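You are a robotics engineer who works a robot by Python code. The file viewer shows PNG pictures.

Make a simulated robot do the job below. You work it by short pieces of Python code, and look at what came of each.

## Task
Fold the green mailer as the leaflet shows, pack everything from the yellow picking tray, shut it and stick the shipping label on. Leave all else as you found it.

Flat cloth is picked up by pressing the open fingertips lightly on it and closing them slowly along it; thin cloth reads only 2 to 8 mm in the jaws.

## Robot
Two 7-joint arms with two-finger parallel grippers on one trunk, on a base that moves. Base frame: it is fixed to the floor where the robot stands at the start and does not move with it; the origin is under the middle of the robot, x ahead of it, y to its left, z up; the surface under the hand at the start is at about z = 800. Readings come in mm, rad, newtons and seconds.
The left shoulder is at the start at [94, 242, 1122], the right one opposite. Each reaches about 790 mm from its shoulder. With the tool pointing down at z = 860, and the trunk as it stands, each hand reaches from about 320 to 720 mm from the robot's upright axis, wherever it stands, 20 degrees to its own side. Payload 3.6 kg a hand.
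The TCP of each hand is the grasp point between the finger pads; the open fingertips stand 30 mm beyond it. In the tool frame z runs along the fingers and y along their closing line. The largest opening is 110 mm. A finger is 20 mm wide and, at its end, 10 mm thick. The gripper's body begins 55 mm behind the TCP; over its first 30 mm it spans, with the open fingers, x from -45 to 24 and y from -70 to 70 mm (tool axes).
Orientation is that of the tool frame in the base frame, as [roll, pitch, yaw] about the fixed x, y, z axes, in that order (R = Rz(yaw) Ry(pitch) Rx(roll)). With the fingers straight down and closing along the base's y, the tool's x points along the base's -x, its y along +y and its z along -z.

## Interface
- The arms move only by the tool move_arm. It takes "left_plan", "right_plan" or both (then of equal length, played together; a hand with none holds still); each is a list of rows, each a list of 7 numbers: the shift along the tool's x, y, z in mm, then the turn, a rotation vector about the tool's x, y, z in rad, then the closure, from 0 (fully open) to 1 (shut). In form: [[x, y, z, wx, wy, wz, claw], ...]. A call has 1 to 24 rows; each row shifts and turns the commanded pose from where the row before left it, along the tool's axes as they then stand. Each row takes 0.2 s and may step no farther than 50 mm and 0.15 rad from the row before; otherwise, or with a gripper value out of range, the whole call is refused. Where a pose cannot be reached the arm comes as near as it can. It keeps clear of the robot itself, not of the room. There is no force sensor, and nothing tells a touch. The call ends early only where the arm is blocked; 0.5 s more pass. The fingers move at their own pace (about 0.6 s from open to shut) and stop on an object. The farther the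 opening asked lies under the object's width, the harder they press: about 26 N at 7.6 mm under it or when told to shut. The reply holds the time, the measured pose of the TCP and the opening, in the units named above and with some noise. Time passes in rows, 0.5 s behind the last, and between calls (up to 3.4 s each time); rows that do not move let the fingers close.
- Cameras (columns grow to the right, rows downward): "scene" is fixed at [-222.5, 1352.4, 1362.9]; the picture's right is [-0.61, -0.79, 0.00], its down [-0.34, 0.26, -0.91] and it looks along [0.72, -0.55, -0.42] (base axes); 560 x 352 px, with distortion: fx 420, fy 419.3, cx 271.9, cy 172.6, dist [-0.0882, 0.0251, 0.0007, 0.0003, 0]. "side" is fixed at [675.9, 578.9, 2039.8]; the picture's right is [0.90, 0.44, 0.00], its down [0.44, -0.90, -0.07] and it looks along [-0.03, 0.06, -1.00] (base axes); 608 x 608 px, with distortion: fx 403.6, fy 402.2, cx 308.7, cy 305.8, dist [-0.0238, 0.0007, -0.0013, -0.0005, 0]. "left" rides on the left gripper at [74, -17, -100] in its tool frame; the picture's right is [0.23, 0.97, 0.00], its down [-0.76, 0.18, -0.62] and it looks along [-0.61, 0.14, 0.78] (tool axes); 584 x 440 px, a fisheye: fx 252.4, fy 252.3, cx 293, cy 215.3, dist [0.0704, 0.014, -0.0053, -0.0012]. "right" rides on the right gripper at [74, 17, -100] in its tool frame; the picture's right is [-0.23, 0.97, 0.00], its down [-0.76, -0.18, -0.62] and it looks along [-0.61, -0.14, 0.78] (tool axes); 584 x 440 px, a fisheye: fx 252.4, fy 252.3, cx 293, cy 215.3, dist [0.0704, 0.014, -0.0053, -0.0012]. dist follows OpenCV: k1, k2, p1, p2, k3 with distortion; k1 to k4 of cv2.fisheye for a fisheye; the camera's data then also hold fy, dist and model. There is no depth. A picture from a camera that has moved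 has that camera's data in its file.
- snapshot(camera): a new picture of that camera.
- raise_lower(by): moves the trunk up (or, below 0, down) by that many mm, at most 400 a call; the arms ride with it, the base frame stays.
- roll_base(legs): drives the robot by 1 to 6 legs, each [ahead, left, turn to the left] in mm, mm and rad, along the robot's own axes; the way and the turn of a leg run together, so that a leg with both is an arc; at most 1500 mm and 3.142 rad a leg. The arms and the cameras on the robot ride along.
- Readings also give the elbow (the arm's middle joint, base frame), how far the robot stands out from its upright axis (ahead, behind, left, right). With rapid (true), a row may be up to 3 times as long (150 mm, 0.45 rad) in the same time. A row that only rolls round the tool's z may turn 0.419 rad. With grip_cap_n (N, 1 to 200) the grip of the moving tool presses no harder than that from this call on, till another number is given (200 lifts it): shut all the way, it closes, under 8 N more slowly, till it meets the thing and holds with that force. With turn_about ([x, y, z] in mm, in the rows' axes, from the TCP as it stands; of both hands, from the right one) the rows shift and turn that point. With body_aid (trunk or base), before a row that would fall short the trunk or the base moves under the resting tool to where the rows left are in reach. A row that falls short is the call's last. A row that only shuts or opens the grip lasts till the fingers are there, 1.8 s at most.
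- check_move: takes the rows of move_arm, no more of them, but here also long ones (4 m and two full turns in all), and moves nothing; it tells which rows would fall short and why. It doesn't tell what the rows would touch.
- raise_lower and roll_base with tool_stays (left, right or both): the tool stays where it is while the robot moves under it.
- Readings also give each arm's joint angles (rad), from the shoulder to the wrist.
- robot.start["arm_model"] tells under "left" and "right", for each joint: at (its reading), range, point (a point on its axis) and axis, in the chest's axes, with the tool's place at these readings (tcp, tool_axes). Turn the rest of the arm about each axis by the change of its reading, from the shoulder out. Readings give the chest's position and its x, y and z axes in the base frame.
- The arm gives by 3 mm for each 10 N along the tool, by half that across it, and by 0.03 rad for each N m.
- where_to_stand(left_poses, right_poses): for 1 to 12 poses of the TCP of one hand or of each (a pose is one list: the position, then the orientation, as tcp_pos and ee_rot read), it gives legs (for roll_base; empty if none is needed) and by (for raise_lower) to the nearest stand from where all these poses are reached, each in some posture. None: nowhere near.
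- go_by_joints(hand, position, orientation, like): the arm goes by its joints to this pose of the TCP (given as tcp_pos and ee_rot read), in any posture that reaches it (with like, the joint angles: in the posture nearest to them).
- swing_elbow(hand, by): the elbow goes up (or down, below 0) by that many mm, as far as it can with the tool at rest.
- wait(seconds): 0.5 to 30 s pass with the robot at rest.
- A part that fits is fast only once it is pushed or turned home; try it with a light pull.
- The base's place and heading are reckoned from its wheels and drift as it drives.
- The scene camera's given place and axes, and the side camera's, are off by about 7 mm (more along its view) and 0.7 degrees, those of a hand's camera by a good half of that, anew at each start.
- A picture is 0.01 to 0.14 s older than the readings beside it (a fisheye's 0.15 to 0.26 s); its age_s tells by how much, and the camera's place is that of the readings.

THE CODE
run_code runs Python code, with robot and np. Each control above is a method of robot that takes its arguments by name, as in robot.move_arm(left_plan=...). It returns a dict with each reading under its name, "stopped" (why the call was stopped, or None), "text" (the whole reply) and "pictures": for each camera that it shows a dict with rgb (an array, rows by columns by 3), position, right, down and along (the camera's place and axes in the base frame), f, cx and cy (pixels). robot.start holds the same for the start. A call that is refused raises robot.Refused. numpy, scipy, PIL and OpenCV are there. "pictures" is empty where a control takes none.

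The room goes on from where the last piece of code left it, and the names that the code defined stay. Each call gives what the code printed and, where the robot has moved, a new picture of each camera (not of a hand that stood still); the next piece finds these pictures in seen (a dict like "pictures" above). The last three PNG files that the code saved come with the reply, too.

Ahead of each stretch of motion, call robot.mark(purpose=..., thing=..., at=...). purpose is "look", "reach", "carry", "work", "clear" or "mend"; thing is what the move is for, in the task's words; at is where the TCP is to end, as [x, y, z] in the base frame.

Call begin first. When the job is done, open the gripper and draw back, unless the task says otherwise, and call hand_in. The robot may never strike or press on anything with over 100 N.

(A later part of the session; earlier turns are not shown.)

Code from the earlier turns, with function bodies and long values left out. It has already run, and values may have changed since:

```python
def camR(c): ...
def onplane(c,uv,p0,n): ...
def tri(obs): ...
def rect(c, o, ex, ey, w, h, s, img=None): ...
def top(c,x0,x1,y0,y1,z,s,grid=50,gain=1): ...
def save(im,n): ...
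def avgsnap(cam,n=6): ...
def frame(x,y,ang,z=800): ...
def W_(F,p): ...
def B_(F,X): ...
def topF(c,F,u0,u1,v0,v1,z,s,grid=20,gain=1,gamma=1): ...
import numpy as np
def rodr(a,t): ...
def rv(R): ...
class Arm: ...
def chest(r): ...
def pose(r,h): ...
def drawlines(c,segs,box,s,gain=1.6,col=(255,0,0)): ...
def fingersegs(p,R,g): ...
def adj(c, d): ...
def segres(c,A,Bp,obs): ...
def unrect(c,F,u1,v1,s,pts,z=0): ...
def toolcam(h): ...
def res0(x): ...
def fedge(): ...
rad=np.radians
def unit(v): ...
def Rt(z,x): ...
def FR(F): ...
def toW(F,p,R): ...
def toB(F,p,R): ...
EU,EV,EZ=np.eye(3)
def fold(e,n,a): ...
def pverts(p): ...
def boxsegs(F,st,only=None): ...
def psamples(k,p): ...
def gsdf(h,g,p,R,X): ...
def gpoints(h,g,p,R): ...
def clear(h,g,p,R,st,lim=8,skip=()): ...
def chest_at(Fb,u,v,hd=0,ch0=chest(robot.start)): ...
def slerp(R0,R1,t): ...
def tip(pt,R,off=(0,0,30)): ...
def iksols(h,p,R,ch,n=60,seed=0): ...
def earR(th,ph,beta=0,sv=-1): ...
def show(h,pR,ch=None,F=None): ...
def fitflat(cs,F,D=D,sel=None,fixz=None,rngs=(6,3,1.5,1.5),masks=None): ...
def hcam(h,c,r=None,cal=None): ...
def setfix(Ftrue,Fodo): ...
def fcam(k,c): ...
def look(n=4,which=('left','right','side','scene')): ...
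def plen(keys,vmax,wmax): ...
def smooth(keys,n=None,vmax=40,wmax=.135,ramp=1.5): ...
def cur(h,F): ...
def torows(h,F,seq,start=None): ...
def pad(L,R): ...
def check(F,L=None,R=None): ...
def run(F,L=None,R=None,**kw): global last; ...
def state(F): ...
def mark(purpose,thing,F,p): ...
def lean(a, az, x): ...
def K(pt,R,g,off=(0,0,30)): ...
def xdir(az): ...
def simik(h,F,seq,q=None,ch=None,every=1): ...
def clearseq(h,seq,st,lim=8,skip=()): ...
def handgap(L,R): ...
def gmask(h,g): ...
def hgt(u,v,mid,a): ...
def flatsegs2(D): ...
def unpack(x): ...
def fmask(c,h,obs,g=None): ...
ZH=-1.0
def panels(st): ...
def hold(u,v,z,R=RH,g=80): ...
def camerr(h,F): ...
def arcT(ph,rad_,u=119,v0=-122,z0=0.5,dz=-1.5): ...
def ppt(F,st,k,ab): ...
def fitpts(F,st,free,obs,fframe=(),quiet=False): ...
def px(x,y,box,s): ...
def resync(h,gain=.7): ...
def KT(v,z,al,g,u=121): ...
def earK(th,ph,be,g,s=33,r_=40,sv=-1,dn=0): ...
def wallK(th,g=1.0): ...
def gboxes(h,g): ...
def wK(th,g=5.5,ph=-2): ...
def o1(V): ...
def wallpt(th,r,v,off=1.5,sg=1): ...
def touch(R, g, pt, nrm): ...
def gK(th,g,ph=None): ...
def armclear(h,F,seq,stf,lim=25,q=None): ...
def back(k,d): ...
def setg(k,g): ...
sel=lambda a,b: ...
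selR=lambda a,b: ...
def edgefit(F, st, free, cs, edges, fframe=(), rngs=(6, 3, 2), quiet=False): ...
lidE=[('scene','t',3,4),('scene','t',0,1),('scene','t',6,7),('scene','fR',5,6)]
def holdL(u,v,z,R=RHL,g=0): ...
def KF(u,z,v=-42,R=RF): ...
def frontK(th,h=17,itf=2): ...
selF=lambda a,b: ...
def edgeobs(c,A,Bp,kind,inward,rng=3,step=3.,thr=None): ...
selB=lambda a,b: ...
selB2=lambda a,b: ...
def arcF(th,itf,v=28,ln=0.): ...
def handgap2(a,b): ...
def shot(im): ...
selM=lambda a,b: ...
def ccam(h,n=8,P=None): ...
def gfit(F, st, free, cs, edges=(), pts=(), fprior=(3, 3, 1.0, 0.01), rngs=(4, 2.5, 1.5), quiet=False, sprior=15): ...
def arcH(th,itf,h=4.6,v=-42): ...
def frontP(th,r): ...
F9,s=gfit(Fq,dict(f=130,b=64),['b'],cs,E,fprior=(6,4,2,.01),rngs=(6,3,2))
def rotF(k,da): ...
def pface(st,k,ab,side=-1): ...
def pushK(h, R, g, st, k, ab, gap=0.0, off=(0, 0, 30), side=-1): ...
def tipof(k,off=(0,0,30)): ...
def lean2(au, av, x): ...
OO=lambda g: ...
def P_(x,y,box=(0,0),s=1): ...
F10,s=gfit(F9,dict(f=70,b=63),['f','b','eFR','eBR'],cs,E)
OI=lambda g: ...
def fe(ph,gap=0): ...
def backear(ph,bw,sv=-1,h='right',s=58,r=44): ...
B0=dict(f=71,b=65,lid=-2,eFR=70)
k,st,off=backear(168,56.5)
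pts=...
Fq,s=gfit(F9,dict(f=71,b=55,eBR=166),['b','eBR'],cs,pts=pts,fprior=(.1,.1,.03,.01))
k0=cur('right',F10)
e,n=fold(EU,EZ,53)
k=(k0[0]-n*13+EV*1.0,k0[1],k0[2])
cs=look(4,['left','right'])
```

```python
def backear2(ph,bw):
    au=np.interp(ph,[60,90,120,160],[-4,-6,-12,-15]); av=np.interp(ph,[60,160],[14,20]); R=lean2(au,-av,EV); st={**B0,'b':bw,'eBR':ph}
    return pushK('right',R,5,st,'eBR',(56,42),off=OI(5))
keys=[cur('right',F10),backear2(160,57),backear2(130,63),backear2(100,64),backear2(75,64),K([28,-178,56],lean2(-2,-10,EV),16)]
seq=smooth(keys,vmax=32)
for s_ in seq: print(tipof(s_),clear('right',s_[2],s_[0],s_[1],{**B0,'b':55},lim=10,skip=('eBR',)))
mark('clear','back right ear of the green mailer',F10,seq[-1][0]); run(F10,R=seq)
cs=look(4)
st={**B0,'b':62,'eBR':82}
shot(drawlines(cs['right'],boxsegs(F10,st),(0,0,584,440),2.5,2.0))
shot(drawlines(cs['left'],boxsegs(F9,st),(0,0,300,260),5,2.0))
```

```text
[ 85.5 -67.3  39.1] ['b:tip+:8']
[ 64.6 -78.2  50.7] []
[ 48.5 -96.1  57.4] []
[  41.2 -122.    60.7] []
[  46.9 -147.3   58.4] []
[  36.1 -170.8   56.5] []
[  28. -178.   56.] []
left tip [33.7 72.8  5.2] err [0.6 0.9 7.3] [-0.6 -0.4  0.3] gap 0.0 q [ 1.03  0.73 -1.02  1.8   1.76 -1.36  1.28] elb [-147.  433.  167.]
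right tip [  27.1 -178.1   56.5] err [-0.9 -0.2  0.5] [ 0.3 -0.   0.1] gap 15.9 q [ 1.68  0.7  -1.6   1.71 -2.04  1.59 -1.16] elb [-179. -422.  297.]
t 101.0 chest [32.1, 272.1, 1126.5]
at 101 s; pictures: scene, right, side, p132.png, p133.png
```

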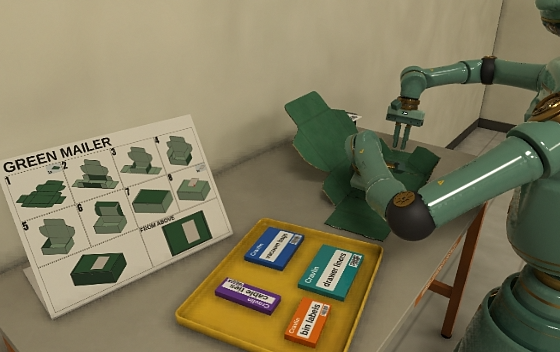

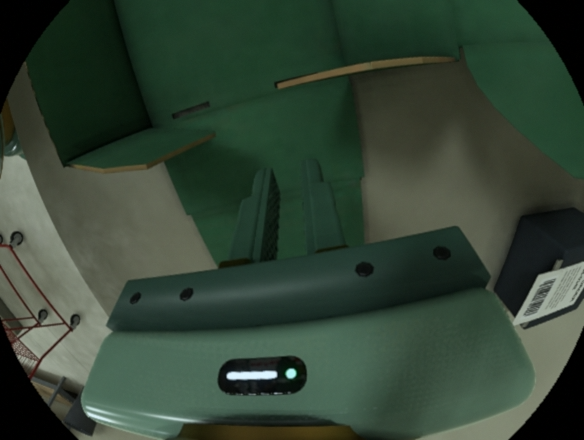

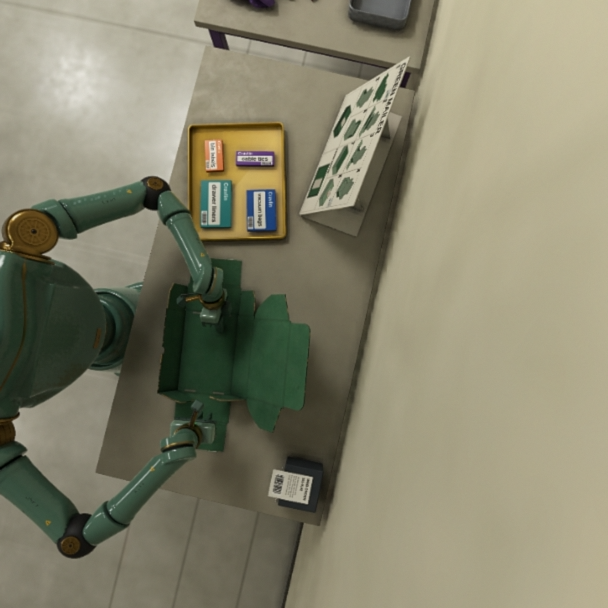

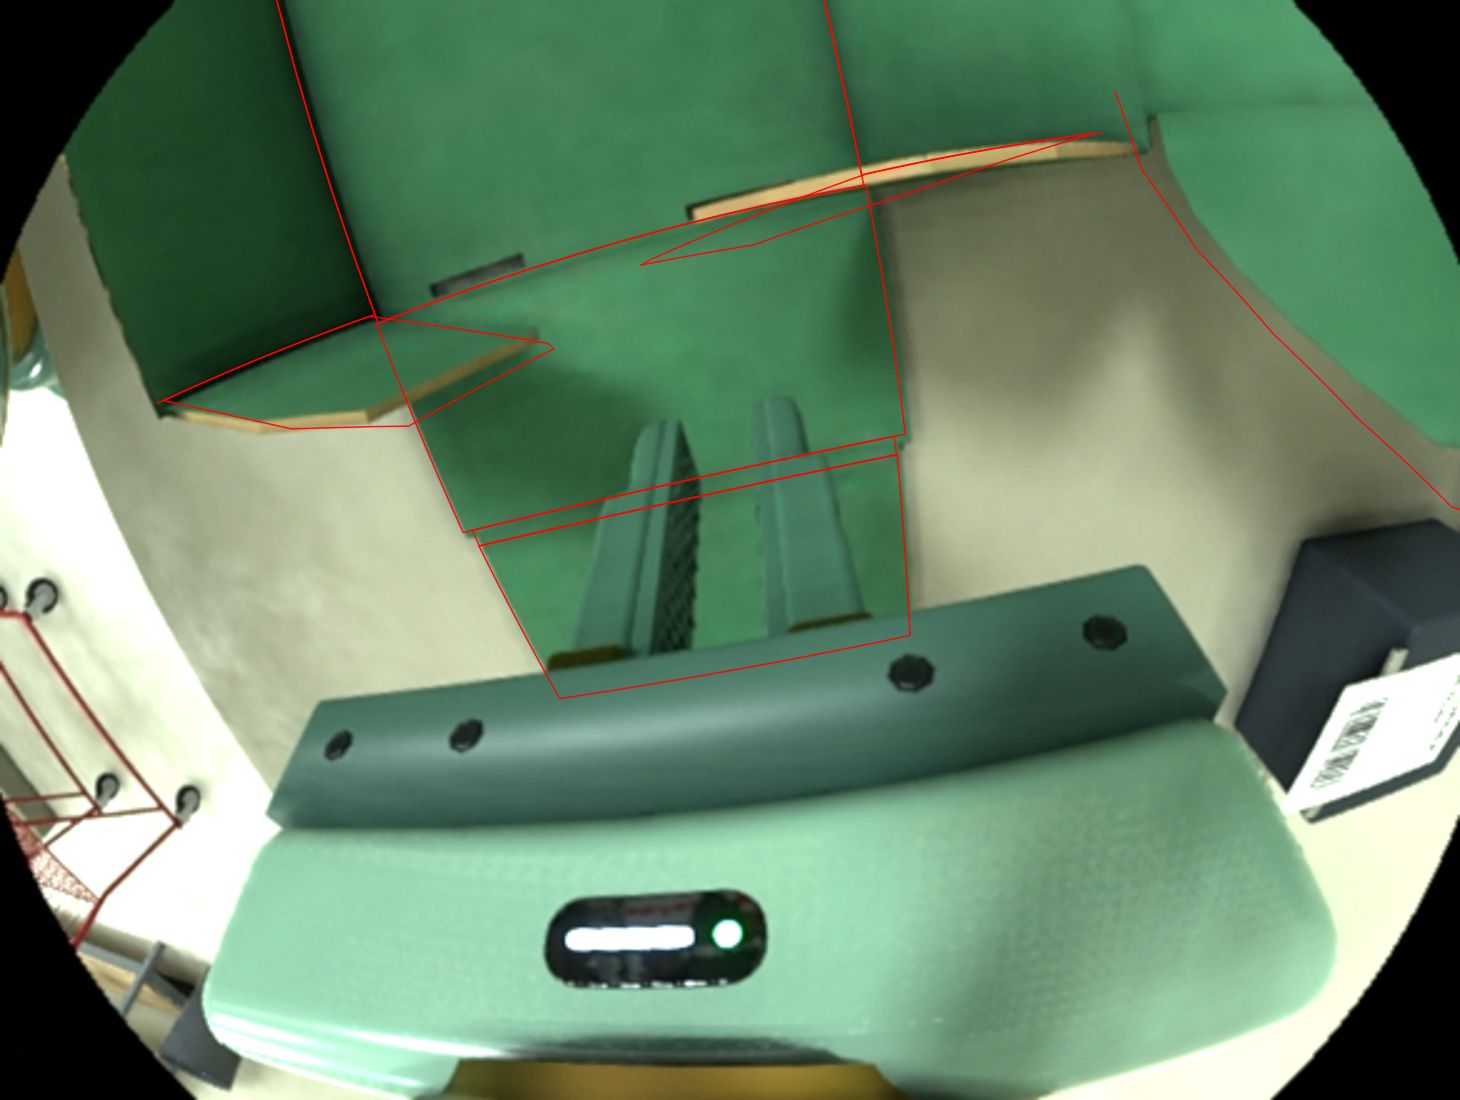

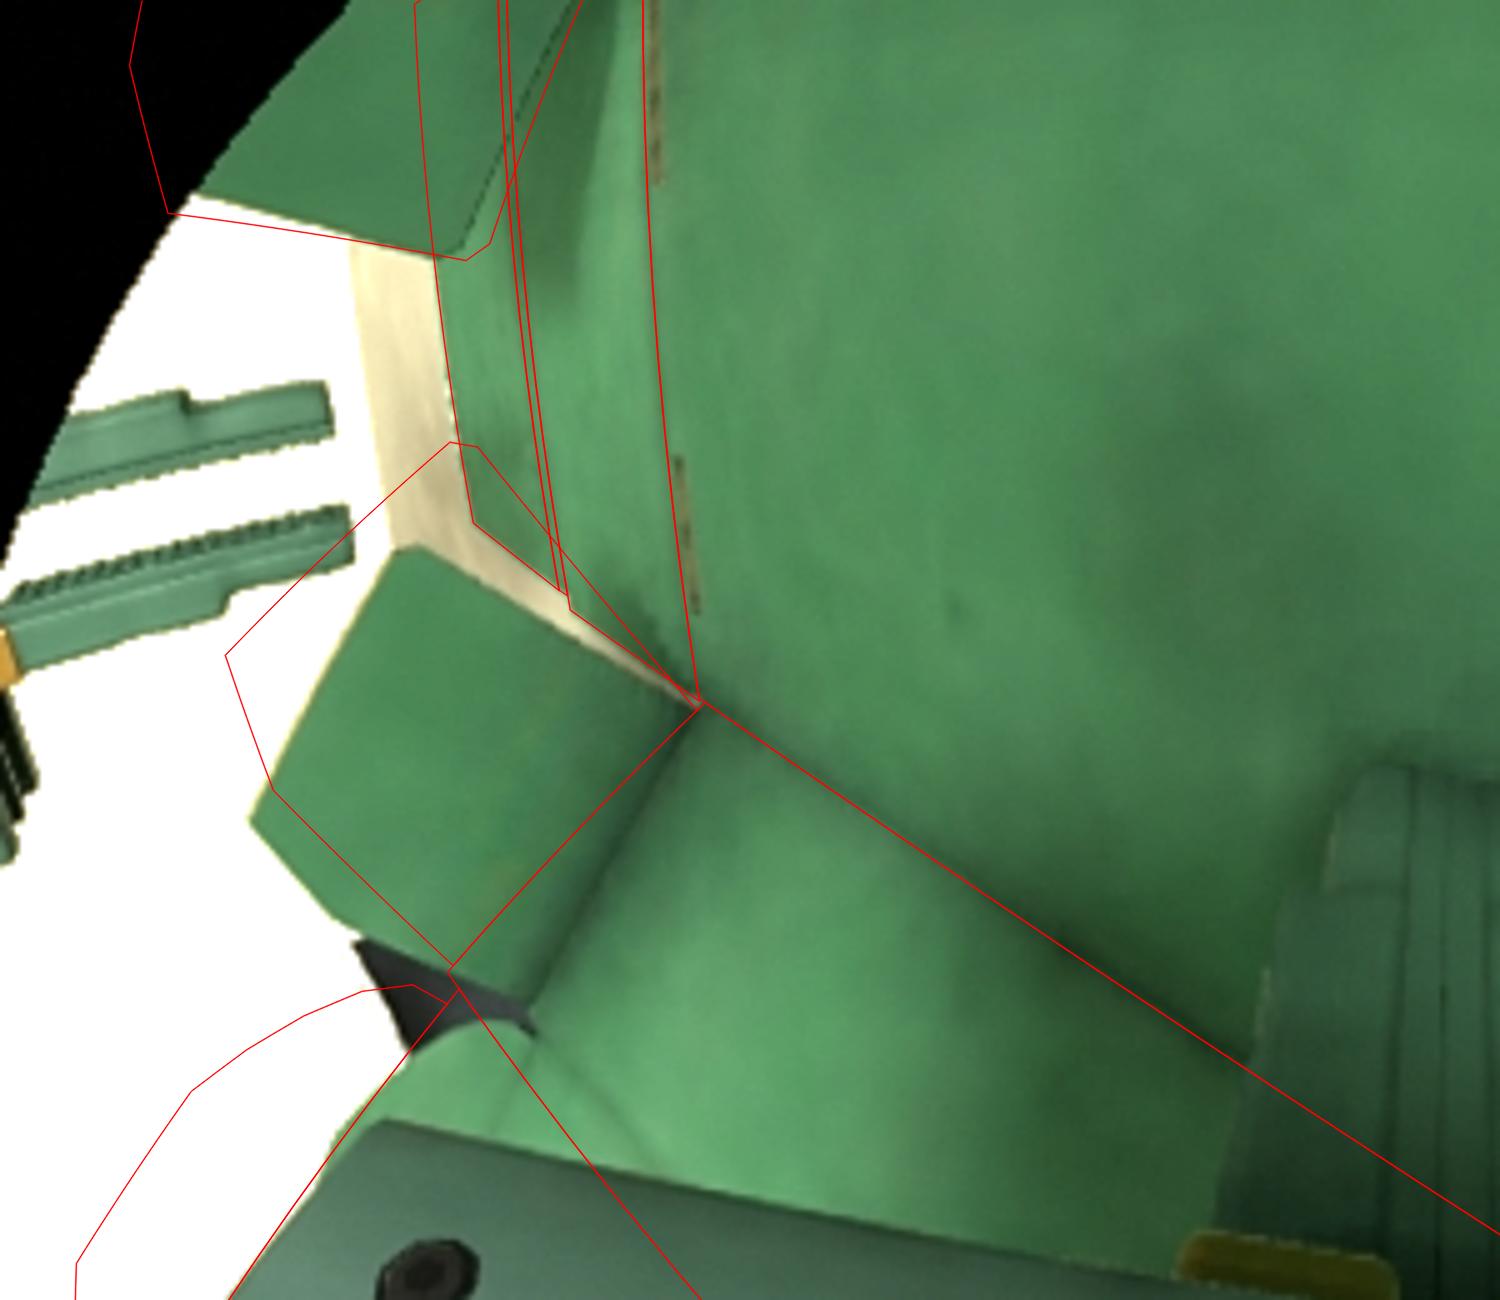

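```python
pts=[('left','eBR',3,P_(249,820,s=5)),('left','eBR',2,P_(394,549,s=5)),('left','eBR',1,P_(417,545,s=5)),('left','eBR',4,P_(332,917,s=5)),('left','eFR',2,P_(437,258,s=5)),('left','eFR',1,P_(463,246,s=5)),
('right','eFR',3,P_(367,416,s=2.5)),('right','eFR',4,P_(261,428,s=2.5)),('right','eFR',2,P_(536,338,s=2.5)),('right','f',(80.2,-122),P_(160,415,s=2.5)),('right','eBR',3,P_(928,164,s=2.5)),('right','eBR',4,P_(1057,151,s=2.5)),('right','eBR',2,P_(695,214,s=2.5)),('right','sR',(81.5,82),P_(909,445,s=2.5)),('right','sR',(81.5,-82),P_(468,537,s=2.5)),('right','b',(80.2,-122),P_(1146,151,s=2.5))]
Fq,s=gfit(F9,dict(f=66,b=47,eBR=90,eFR=74),['f','b','eBR','eFR'],cs,pts=pts,fprior=(2,2,.5,.01))
Fr_,s=gfit(F10,dict(f=66,b=47,eBR=90,eFR=74),['f','b','eBR','eFR'],cs,pts=pts[6:],fprior=(2,2,.5,1)); print(B_(F9,Fr_['o']),Fr_['ang']-F9['ang'])
shot(drawlines(cs['right'],boxsegs(Fr_,s),(0,0,584,300),3,2.0))
```

```text
{'f': 65.2, 'b': 45.3, 'eBR': 90.7, 'eFR': 76.5} dF [-0.8  -1.05 -0.04 -0.  ] n [] med 0.46 ptres [-2.1 -0.6 -1.4 -1.  -0.2 -1.3 -1.8 -0.4 -0.3 -0.  -0.4 -0.8  0.3  0.3 -0.2 -0.1  2.6 -1.1 -1.3 -0.2  0.9 -0.9  0.3 -0.1 -1.5  0.4  0.4 -0.4  0.2  0.3  1.2
  0.3]
{'f': 64.8, 'b': 45.1, 'eBR': 90.6, 'eFR': 76.5} dF [ 2.49 -3.56 -0.38 -1.  ] n [] med 0.38 ptres [-0.1  0.5 -0.  -0.   2.3 -0.9 -0.5 -0.1  0.7 -0.5 -0.5  0.2 -1.3  0.7 -0.1 -0.8  0.6  0.   0.   0.3]
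[-1.19 -1.16 -1.  ] 0.03602535126124806
at 101 s; pictures: p134.png
```

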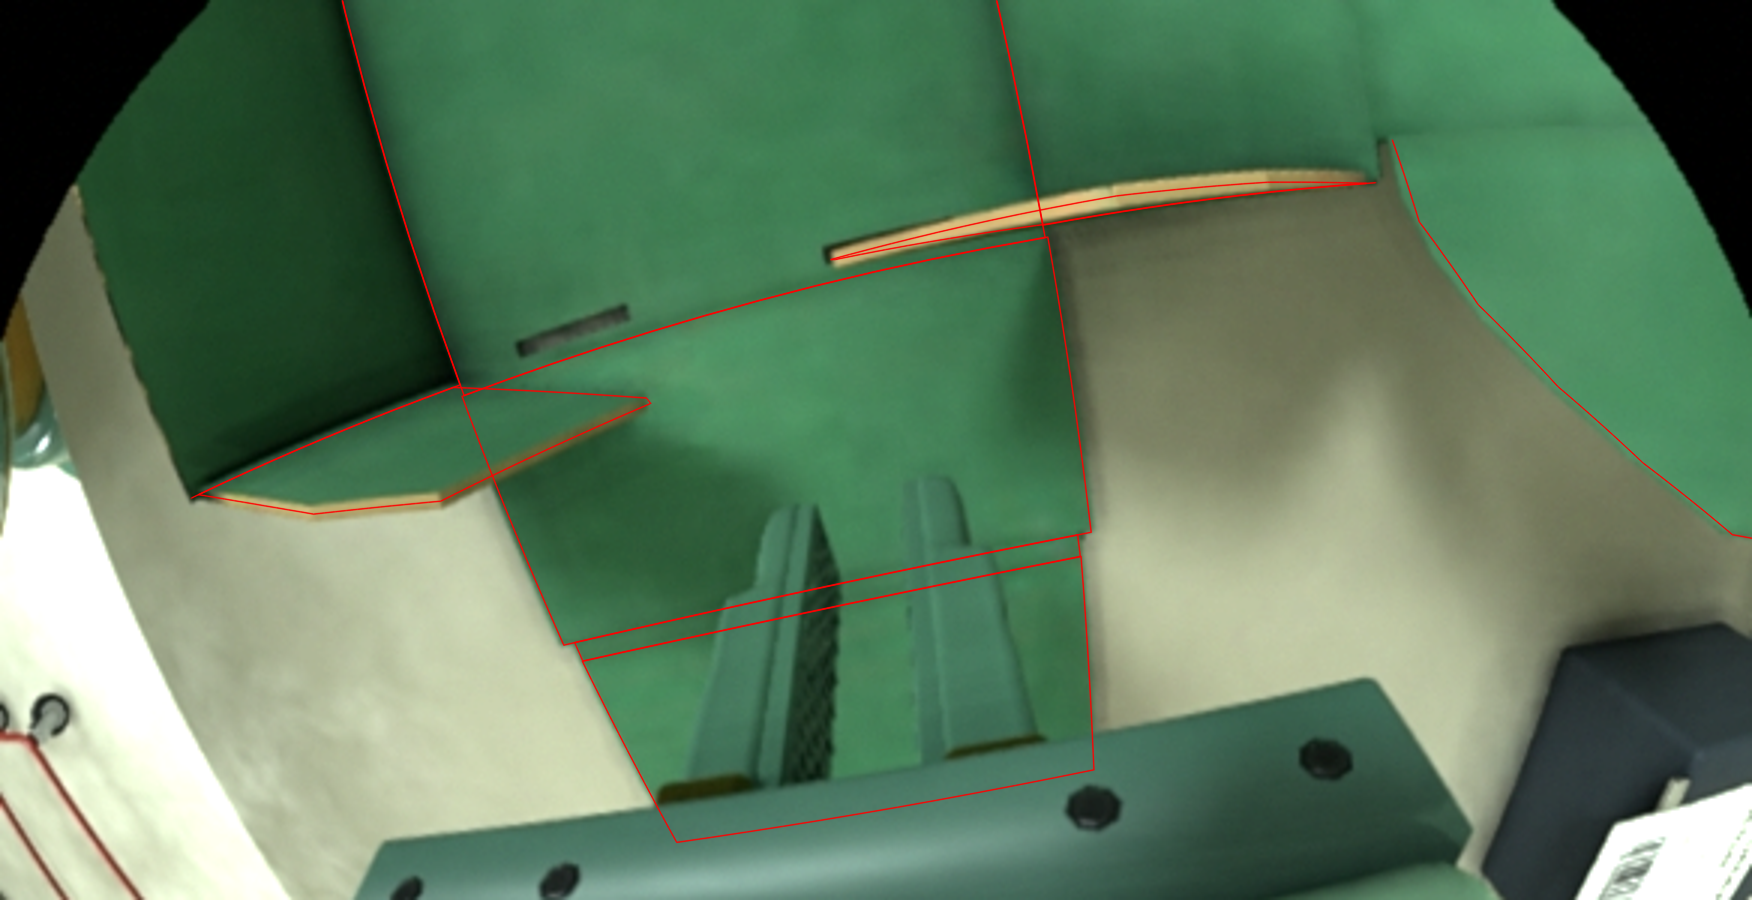

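```python
o=W_(F9,[-1.0,-1.1,0]); F11=frame(o[0],o[1],F9['ang'],801.6)
def straddle(th,ph,c,sv=-1,s=48,r=36,g=None,tl=0):
    e,n=fold(-EU,EZ,th); p_=rad(ph); av=122+s*np.cos(p_)+1.3*np.sin(p_)+10; npad=s*np.sin(p_)-1.3*np.cos(p_)
    if ph<90: npad-=10*(90-ph)/20 if ph>70 else 10
    gg=npad+1.3+c; cen=np.array([-81.3,sv*av,ZH])+e*r+n*(npad-1.3-c)/2
    return K(cen,Rt(-e*np.cos(rad(tl))-sv*EV*np.sin(rad(tl)),EV),gg if g is None else g)
S1_=dict(f=65,b=45,eFR=76.5,eBR=90.6)
kk=[(65,72,10),(65,90,10),(66,110,7),(71,130,1),(79,150,0),(84,165,0)]
keys=[cur('right',F11),K([-25,-182,52],lean2(-12,-6,EV),40),back(straddle(65,60,10),-0)]
keys[2]=(keys[2][0]+[0,-12,0],keys[2][1],62)
keys+=[straddle(*a) for a in kk]
seq=smooth(keys,vmax=30)+[straddle(86,178,0,g=0)]*2
for s_ in seq: print(tipof(s_),round(s_[2]),clear('right',s_[2],s_[0],s_[1],S1_,lim=5),min(handgap2(cur('left',F11),s_).values()))
for a in kk:
    k=straddle(*a); print(a,clear('right',k[2],k[0],k[1],{**S1_,'f':a[0],'eFR':a[1]},lim=9))
check(F11,R=seq); q=simik('right',F11,seq,every=4)
```

```text
[  17.6 -176.7   55.8] 20 [] 181
[  -8.9 -180.9   53.8] 32 [] 181
[ -36.  -182.1   50.1] 43 [] 179
[ -69.2 -178.5   41.4] 52 [] 179
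[ -87.6 -170.4   35.7] 61 [] 178
[ -83.9 -143.8   37.6] 51 ['eFR:fing+:-3'] 157
[ -78.9 -115.6   39.4] 53 ['f:fing-:5', 'eFR:fing-:5'] 134
[-75.9 -97.3  38.1] 35 ['f:fing-:-7'] 110
[-77.6 -88.4  36. ] 21 ['f:tip-:-1'] 93
[-78.9 -86.   35.4] 15 ['f:tip-:1'] 89
[-83.  -84.1  35. ] 0 ['f:tip-:3'] 86
[-83.  -84.1  35. ] 0 ['f:tip-:3'] 86
(65, 72, 10) ['eFR:fing+:-3']
(65, 90, 10) ['eFR:fing+:-1']
(66, 110, 7) ['f:tip-:7', 'eFR:fing+:-1']
(71, 130, 1) ['f:tip-:1', 'eFR:fing+:-0']
(79, 150, 0) ['f:tip-:0', 'eFR:fing+:-0']
(84, 165, 0) ['f:fing-:0', 'eFR:fing+:0']
right 12 rows, max step 37.3 0.132
every row is in reach
0 [ 1.69  0.73 -1.61  1.78 -2.07  1.57 -1.1 ] 0.0 [-186. -429.  299.]
4 [ 1.75  0.82 -1.92  2.46 -2.79  1.64 -0.41] 0.0 [-208. -451.  305.]
8 [ 1.84  0.47 -1.87  2.14 -2.29  1.56 -0.43] 0.0 [-141. -366.  331.]
11 [ 1.85  0.45 -1.88  2.09 -2.18  1.55 -0.47] 0.0 [-138. -360.  333.]
at 101 s; pictures: scene, side
```

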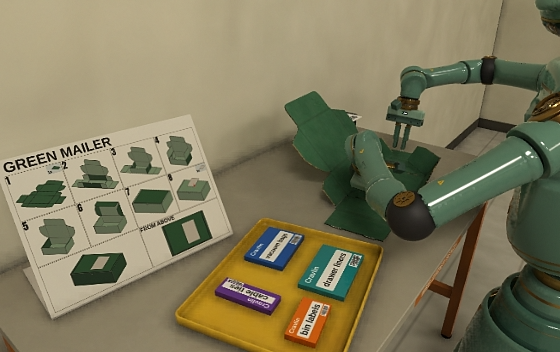

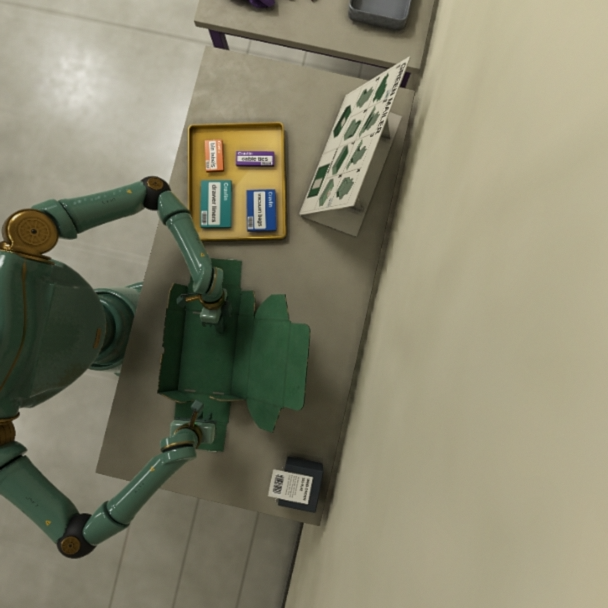

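```python
gs=[24,38,50,60,60,60,55,45,30,19,12,0]
seq=[(k[0],k[1],g) for k,g in zip(seq,gs)]+[seq[-1]]
mark('work','front right ear of the green mailer',F11,seq[-1][0]); run(F11,R=seq)
cs=look(4)
st={**S1_,'f':86,'eFR':178}
shot(drawlines(cs['right'],boxsegs(F11,st),(0,0,584,440),2,2.0))
shot(drawlines(cs['side'],boxsegs(F11,st),(130,240,330,470),4,1.8))
```

```text
left tip [30.1 76.6  5.2] err [0.2 1.  7.3] [-0.6 -0.4  0.3] gap 0.0 q [ 1.04  0.73 -1.02  1.81  1.77 -1.36  1.28] elb [-151.  430.  162.]
right tip [-83.5 -83.3  35.1] err [-0.8  0.6  0.1] [ 0.3 -0.4 -0.1] gap 8.9 q [ 1.68  0.49 -1.69  2.1  -2.35  1.76 -0.59] elb [-142. -366.  287.]
t 104.2 chest [32.2, 273.0, 1125.2]
at 104 s; pictures: scene, right, side, p135.png, p136.png
```

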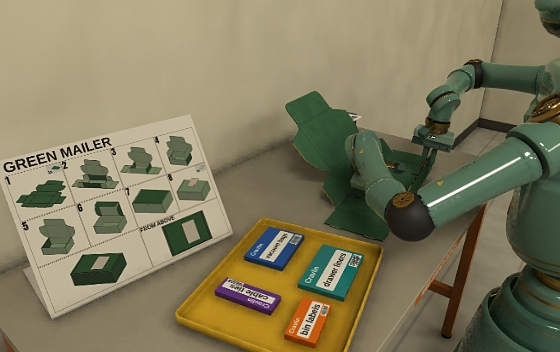

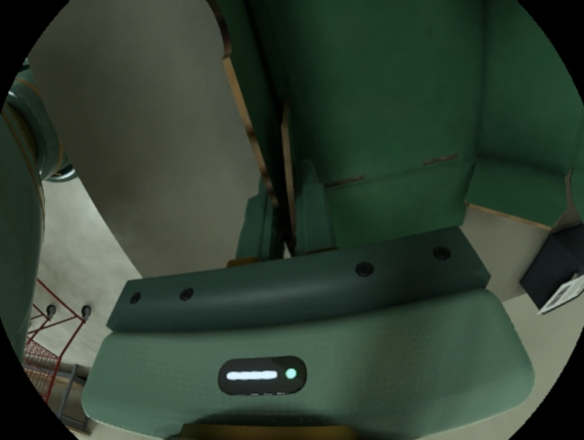

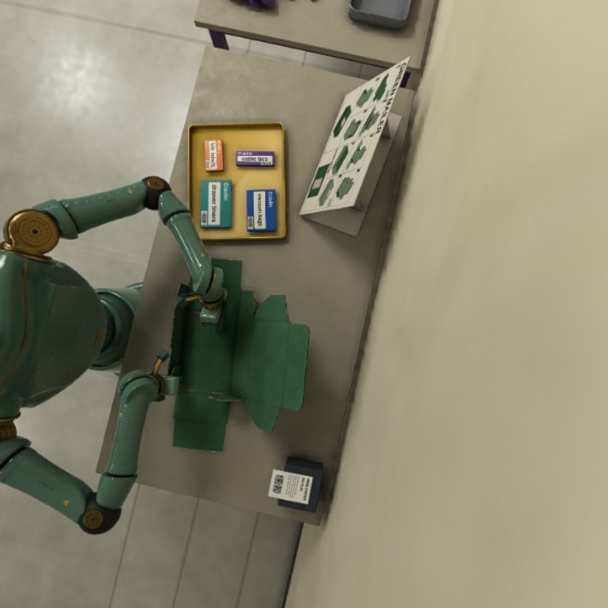

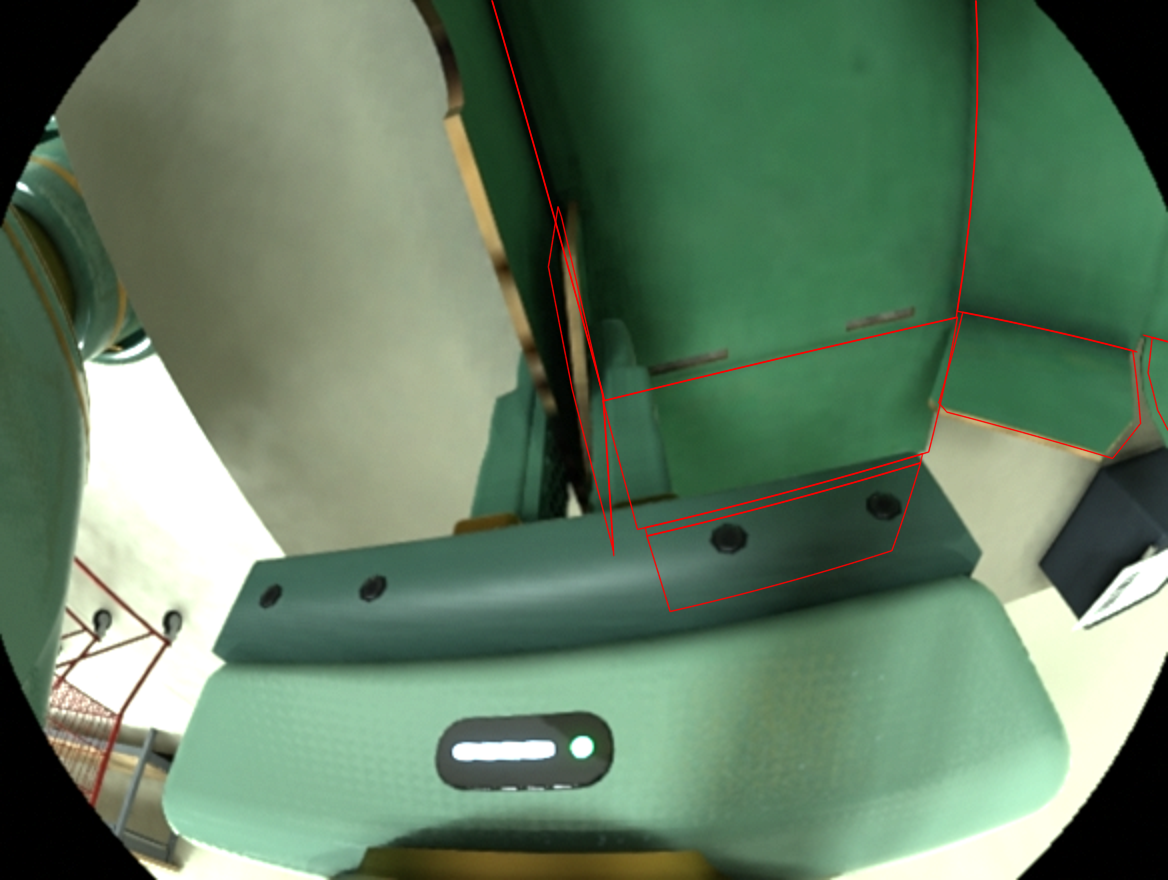

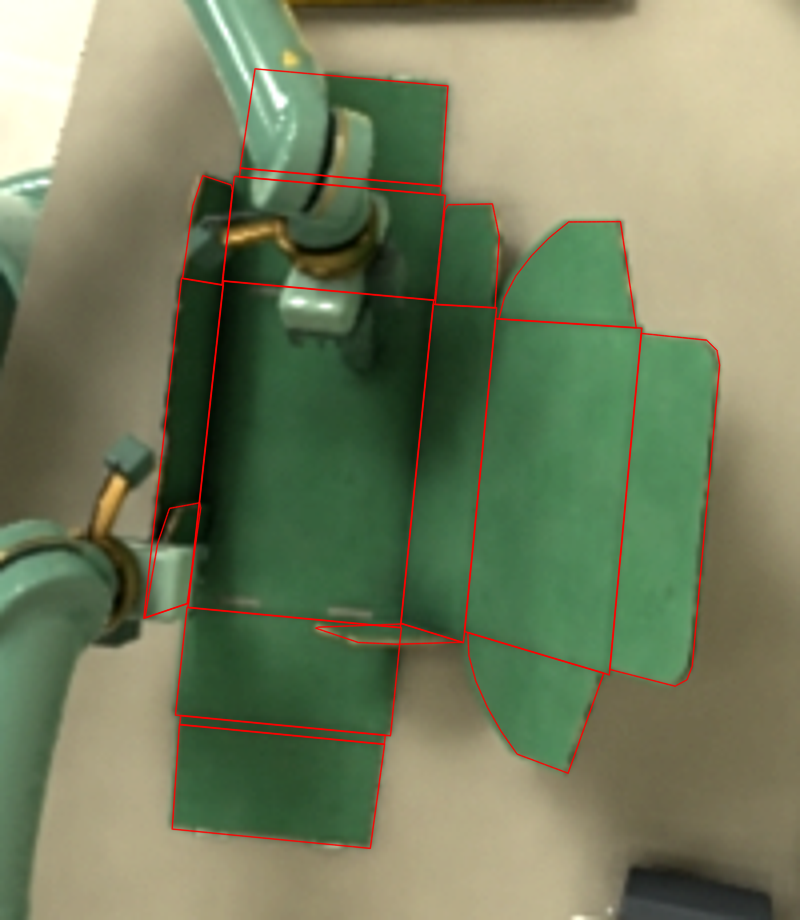

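```python
S2=dict(f=85,b=45,eFR=171,eBR=90.6)
def feL(ph,fw=85,gap=0,s=55):
    g=80; R=lean2(np.interp(ph,[0,90,171],[-4,0,9]),np.interp(ph,[0,171],[8,16]),EV); return pushK('left',R,g,{**S2,'f':fw,'eFL':ph},'eFL',(s,44),off=OO(g),gap=gap)
k0=cur('left',F11); kE=feL(0,gap=9)
print(tipof(k0),tipof(kE,OO(80)))
keys=[k0,(k0[0]+[0,3,16],k0[1],0),K([5,125,72],lean2(-2,24,xdir(150)),25),K([-42,168,98],lean2(-3,13,xdir(108)),65),(kE[0]+[-2,0,42],kE[1],80),kE]
app=smooth(keys,vmax=36)
sw=[kE]+[feL(p) for p in (10,35,60,90,115,140,158,172)]
swp=smooth(sw,vmax=30)
Rc=cur('right',F11)
for s_ in app: print(tipof(s_,OO(s_[2])),round(s_[2]),clear('left',s_[2],s_[0],s_[1],S2,lim=10),min(handgap2(s_,Rc).values()))
for p,s_ in zip((0,10,35,60,90,115,140,158,172),sw): print(p,tipof(s_,OO(s_[2])),clear('left',s_[2],s_[0],s_[1],{**S2,'eFL':p},lim=10),handgap2(s_,Rc))
check(F11,L=app); q=simik('left',F11,app+swp,every=4)
```

```text
[29.6 75.8 -2.3] [-100.8  177.    41.5]
[29.3 73.7 12.2] 0 ['base:tip+:3'] 83
[26.1 81.2 35.9] 6 [] 76
[17.8 91.6 55. ] 12 [] 78
[  6.9 102.5  69.3] 19 [] 85
[ -3.8 111.1  78.4] 25 [] 87
[-14.8 118.   85. ] 32 [] 87
[-26.4 125.   90.7] 38 [] 90
[-38.5 132.2  95.1] 44 [] 97
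[-50.6 139.4  98.2] 50 [] 105
[-62.5 146.6  99.7] 56 [] 114
[-73.7 153.8  99.4] 63 [] 118
[-84.8 161.3  97.2] 69 [] 121
[-95.9 169.3  92.1] 74 [] 124
[-102.6  176.6   84.1] 80 [] 126
[-101.9  177.    55.9] 80 ['eFL:tip-:9'] 126
[-100.8  177.    41.5] 80 ['eFL:fing-:9'] 128
0 [-100.8  177.    41.5] ['eFL:fing-:9'] {'cam/motor': 128, 'strut/motor': 162, 'neck/wrist': 193}
10 [-83.4 177.5  43. ] ['eFL:fing-:0'] {'cam/motor': 129, 'strut/motor': 163, 'neck/motor': 195}
35 [-61.5 172.5  44.9] ['eFL:tip-:0'] {'cam/motor': 126, 'strut/motor': 161, 'neck/motor': 192}
60 [-43.4 159.4  46.5] ['eFL:tip-:0'] {'cam/motor': 117, 'strut/motor': 154, 'neck/motor': 183}
90 [-30.3 132.1  47.6] ['eFL:tip-:0'] {'cam/motor': 98, 'strut/motor': 136, 'neck/motor': 161}
115 [-31.  108.3  47.6] ['eFL:tip-:0'] {'cam/motor': 81, 'strut/motor': 119, 'neck/motor': 142}
140 [-42.5  86.1  46.6] ['eFL:tip-:0'] {'cam/motor': 61, 'strut/motor': 100, 'body/motor': 122}
158 [-57.9  73.7  45.2] ['eFL:tip-:0'] {'cam/motor': 46, 'strut/motor': 86, 'neck/motor': 109}
172 [-71.8  68.3  44. ] ['f:tip-:7', 'eFL:tip-:0'] {'cam/motor': 38, 'strut/motor': 78, 'neck/motor': 103}
left 16 rows, max step 28.2 0.125
every row is in reach
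0 [ 1.06  0.73 -1.02  1.81  1.79 -1.39  1.3 ] 0.0 [-151.  432.  167.]
4 [ 1.24  0.86 -1.06  2.02  1.94 -1.67  1.17] 0.0 [-145.  460.  218.]
8 [ 1.33  0.93 -1.09  2.15  2.06 -1.83  0.85] 0.0 [-150.  477.  242.]
12 [ 1.39  0.97 -1.16  2.28  2.07 -1.94  0.55] 0.0 [-153.  484.  255.]
16 [ 1.3   0.95 -1.23  2.24  1.89 -1.87  0.35] 0.0 [-157.  481.  234.]
20 [ 1.37  0.7  -1.24  1.86  1.99 -1.83  0.21] 0.0 [-109.  417.  228.]
23 [ 1.37  0.63 -1.29  1.88  2.03 -1.77  0.29] 0.0 [-101.  396.  219.]
at 104 s; pictures: scene, side
```

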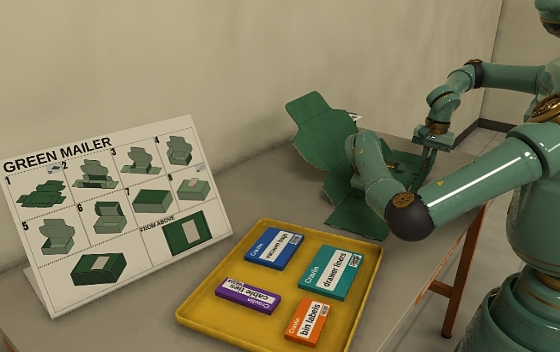

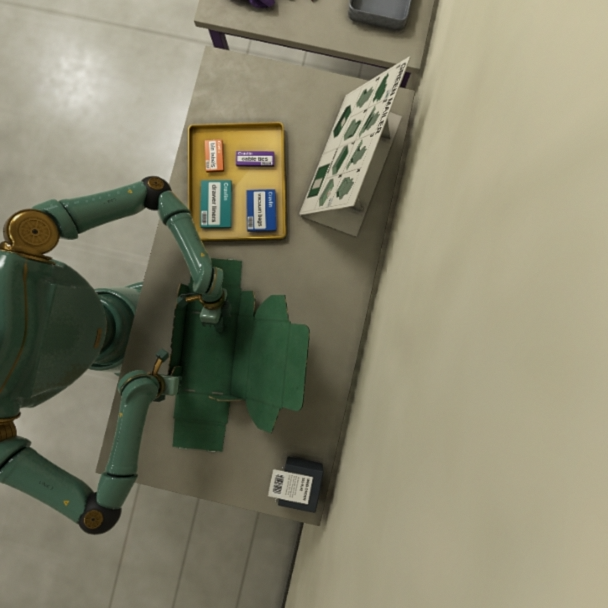

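```python
mark('reach','front left ear of the green mailer',F11,kE[0]); run(F11,L=app[:14])
cs=look(4)
shot(drawlines(cs['left'],boxsegs(F11,S2),(0,0,584,440),2.5,2.0))
shot(drawlines(cs['right'],boxsegs(F11,S2),(0,0,584,440),2,2.0))
```

```text
left tip [-59.6 175.3  88.8] err [-1.5 -1.6  1.6] [0.  0.3 0.1] gap 79.4 q [ 1.3   0.93 -1.09  2.3   2.07 -2.05  0.51] elb [-154.  479.  240.]
right tip [-82.6 -84.9  35. ] err [ 0.2 -0.9  0. ] [ 0.2 -0.2  0.3] gap 8.6 q [ 1.68  0.49 -1.7   2.1  -2.35  1.76 -0.6 ] elb [-145. -369.  288.]
t 107.7 chest [33.7, 272.6, 1128.4]
at 108 s; pictures: scene, left, side, p137.png, p138.png
```

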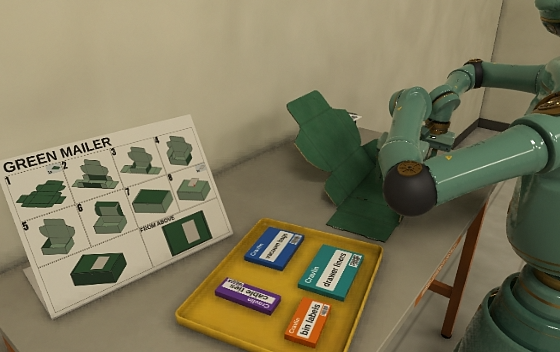

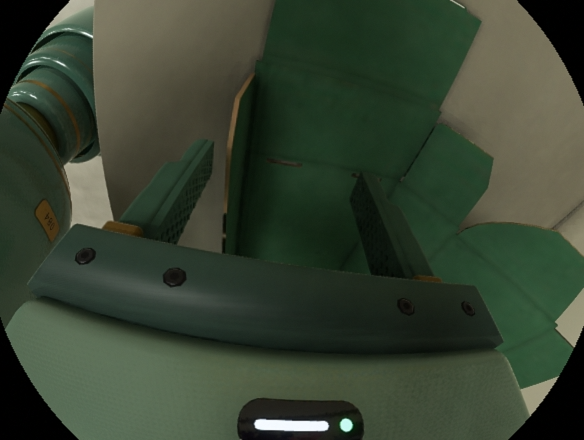

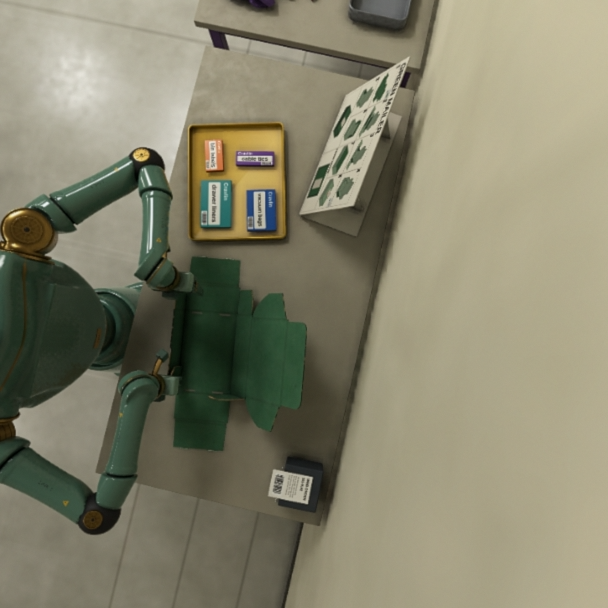

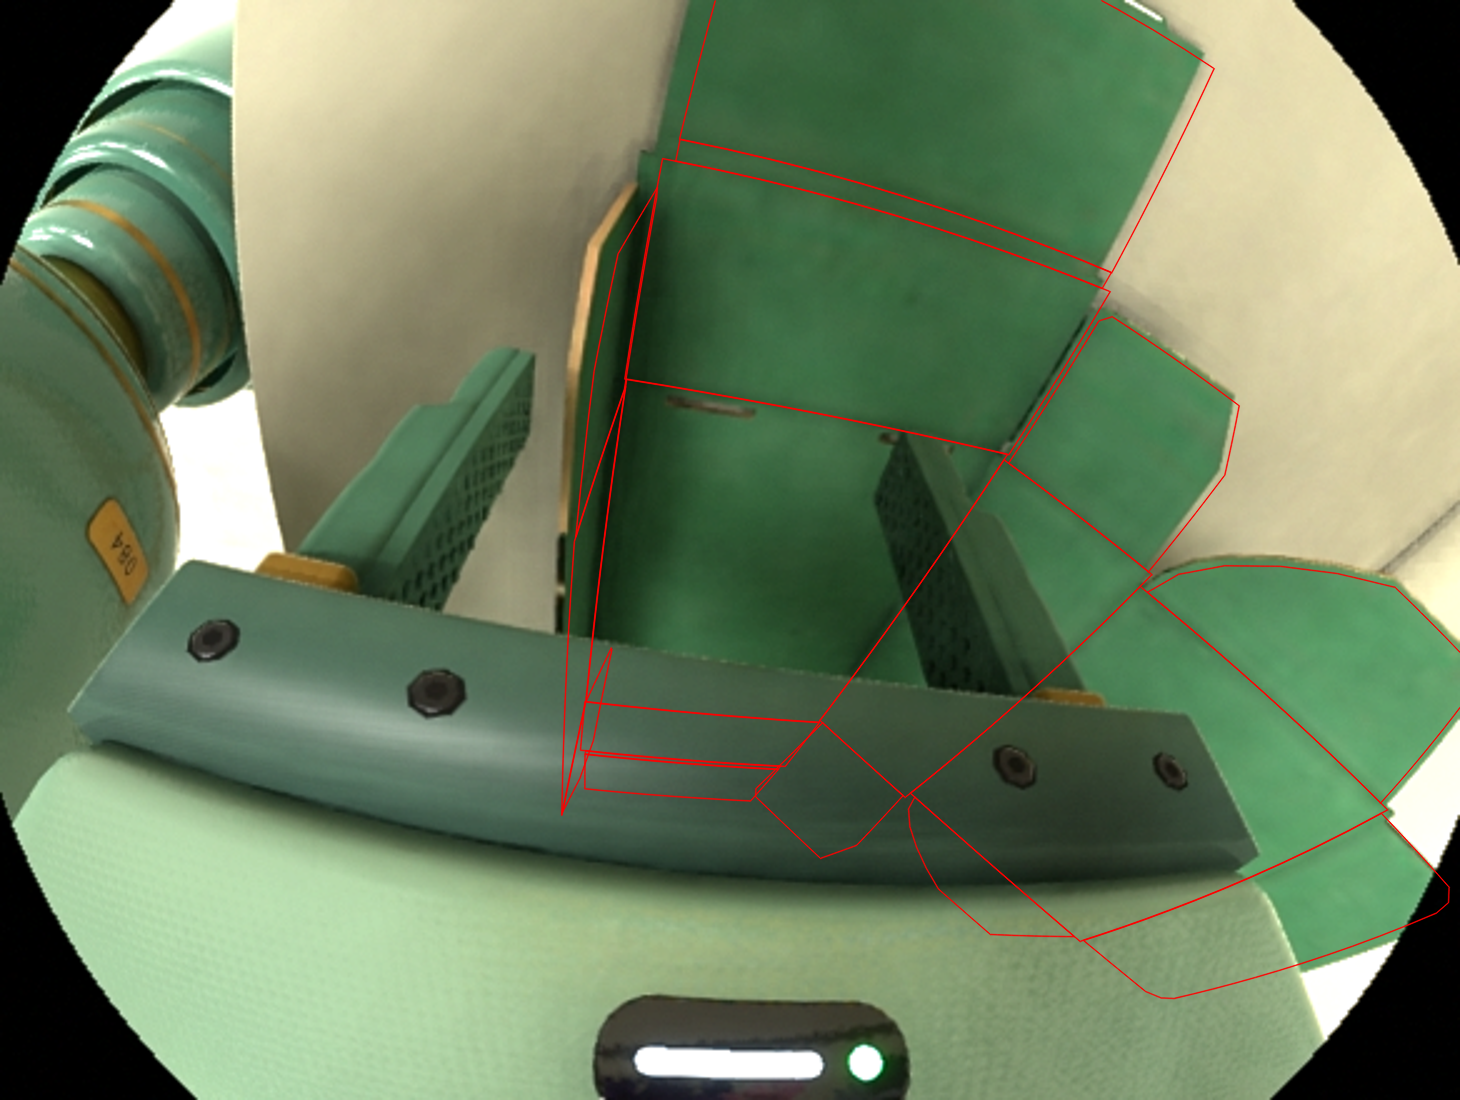

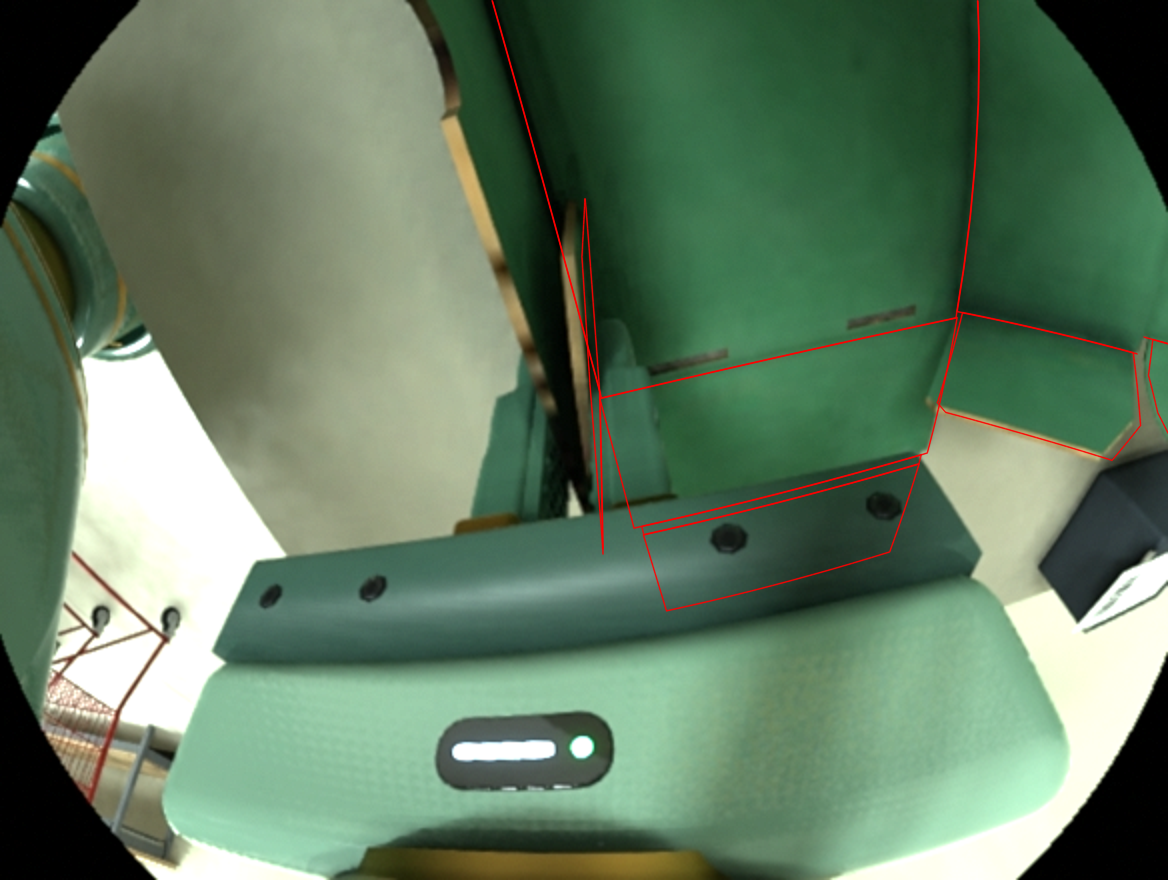

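```python
resync('left')
E=[('left','iL',(3,78),(78,75.3),1),('left','iL',(3,-78),(78,-75.3),1),('left','iL',(78.3,0),(78.3,25),1),('left','iL',(78.3,60),(78.3,75),1),('left','sL',(-0,-75),(0,40),0),('left','sL',(81.5,-75),(81.5,75),0),('left','eBL',2,3,1),('left','eBL',3,4,1),('left','eBL',4,5,1)]
pts=[('left','sL',(81.5,-82),P_(640,151,s=2.5)),('left','iL',(78.3,75.3),P_(1204,52,s=2.5)),('left','eFL',3,P_(592,246,s=2.5)),('left','eFL',2,P_(634,187,s=2.5)),('left','sL',(0,82),P_(1008,448,s=2.5))]
FL,s=gfit(F11,S2,['f','b'],cs,E,pts,fprior=(5,5,2,3),rngs=(6,3,2))
shot(drawlines(cs['left'],boxsegs(FL,s),(200,0,584,300),4,2.0))
```

```text
{'f': 85.5, 'b': 45.3} dF [-4.89  1.61  0.42  0.82] n [11, 4, 3, 15, 21, 8, 3, 7] med 0.21 ptres [ 0.5  0.2 -0.4  0.2 -0.1  0.2  0.9 -2.5 -3.   0.4]
at 108 s; pictures: p139.png
```

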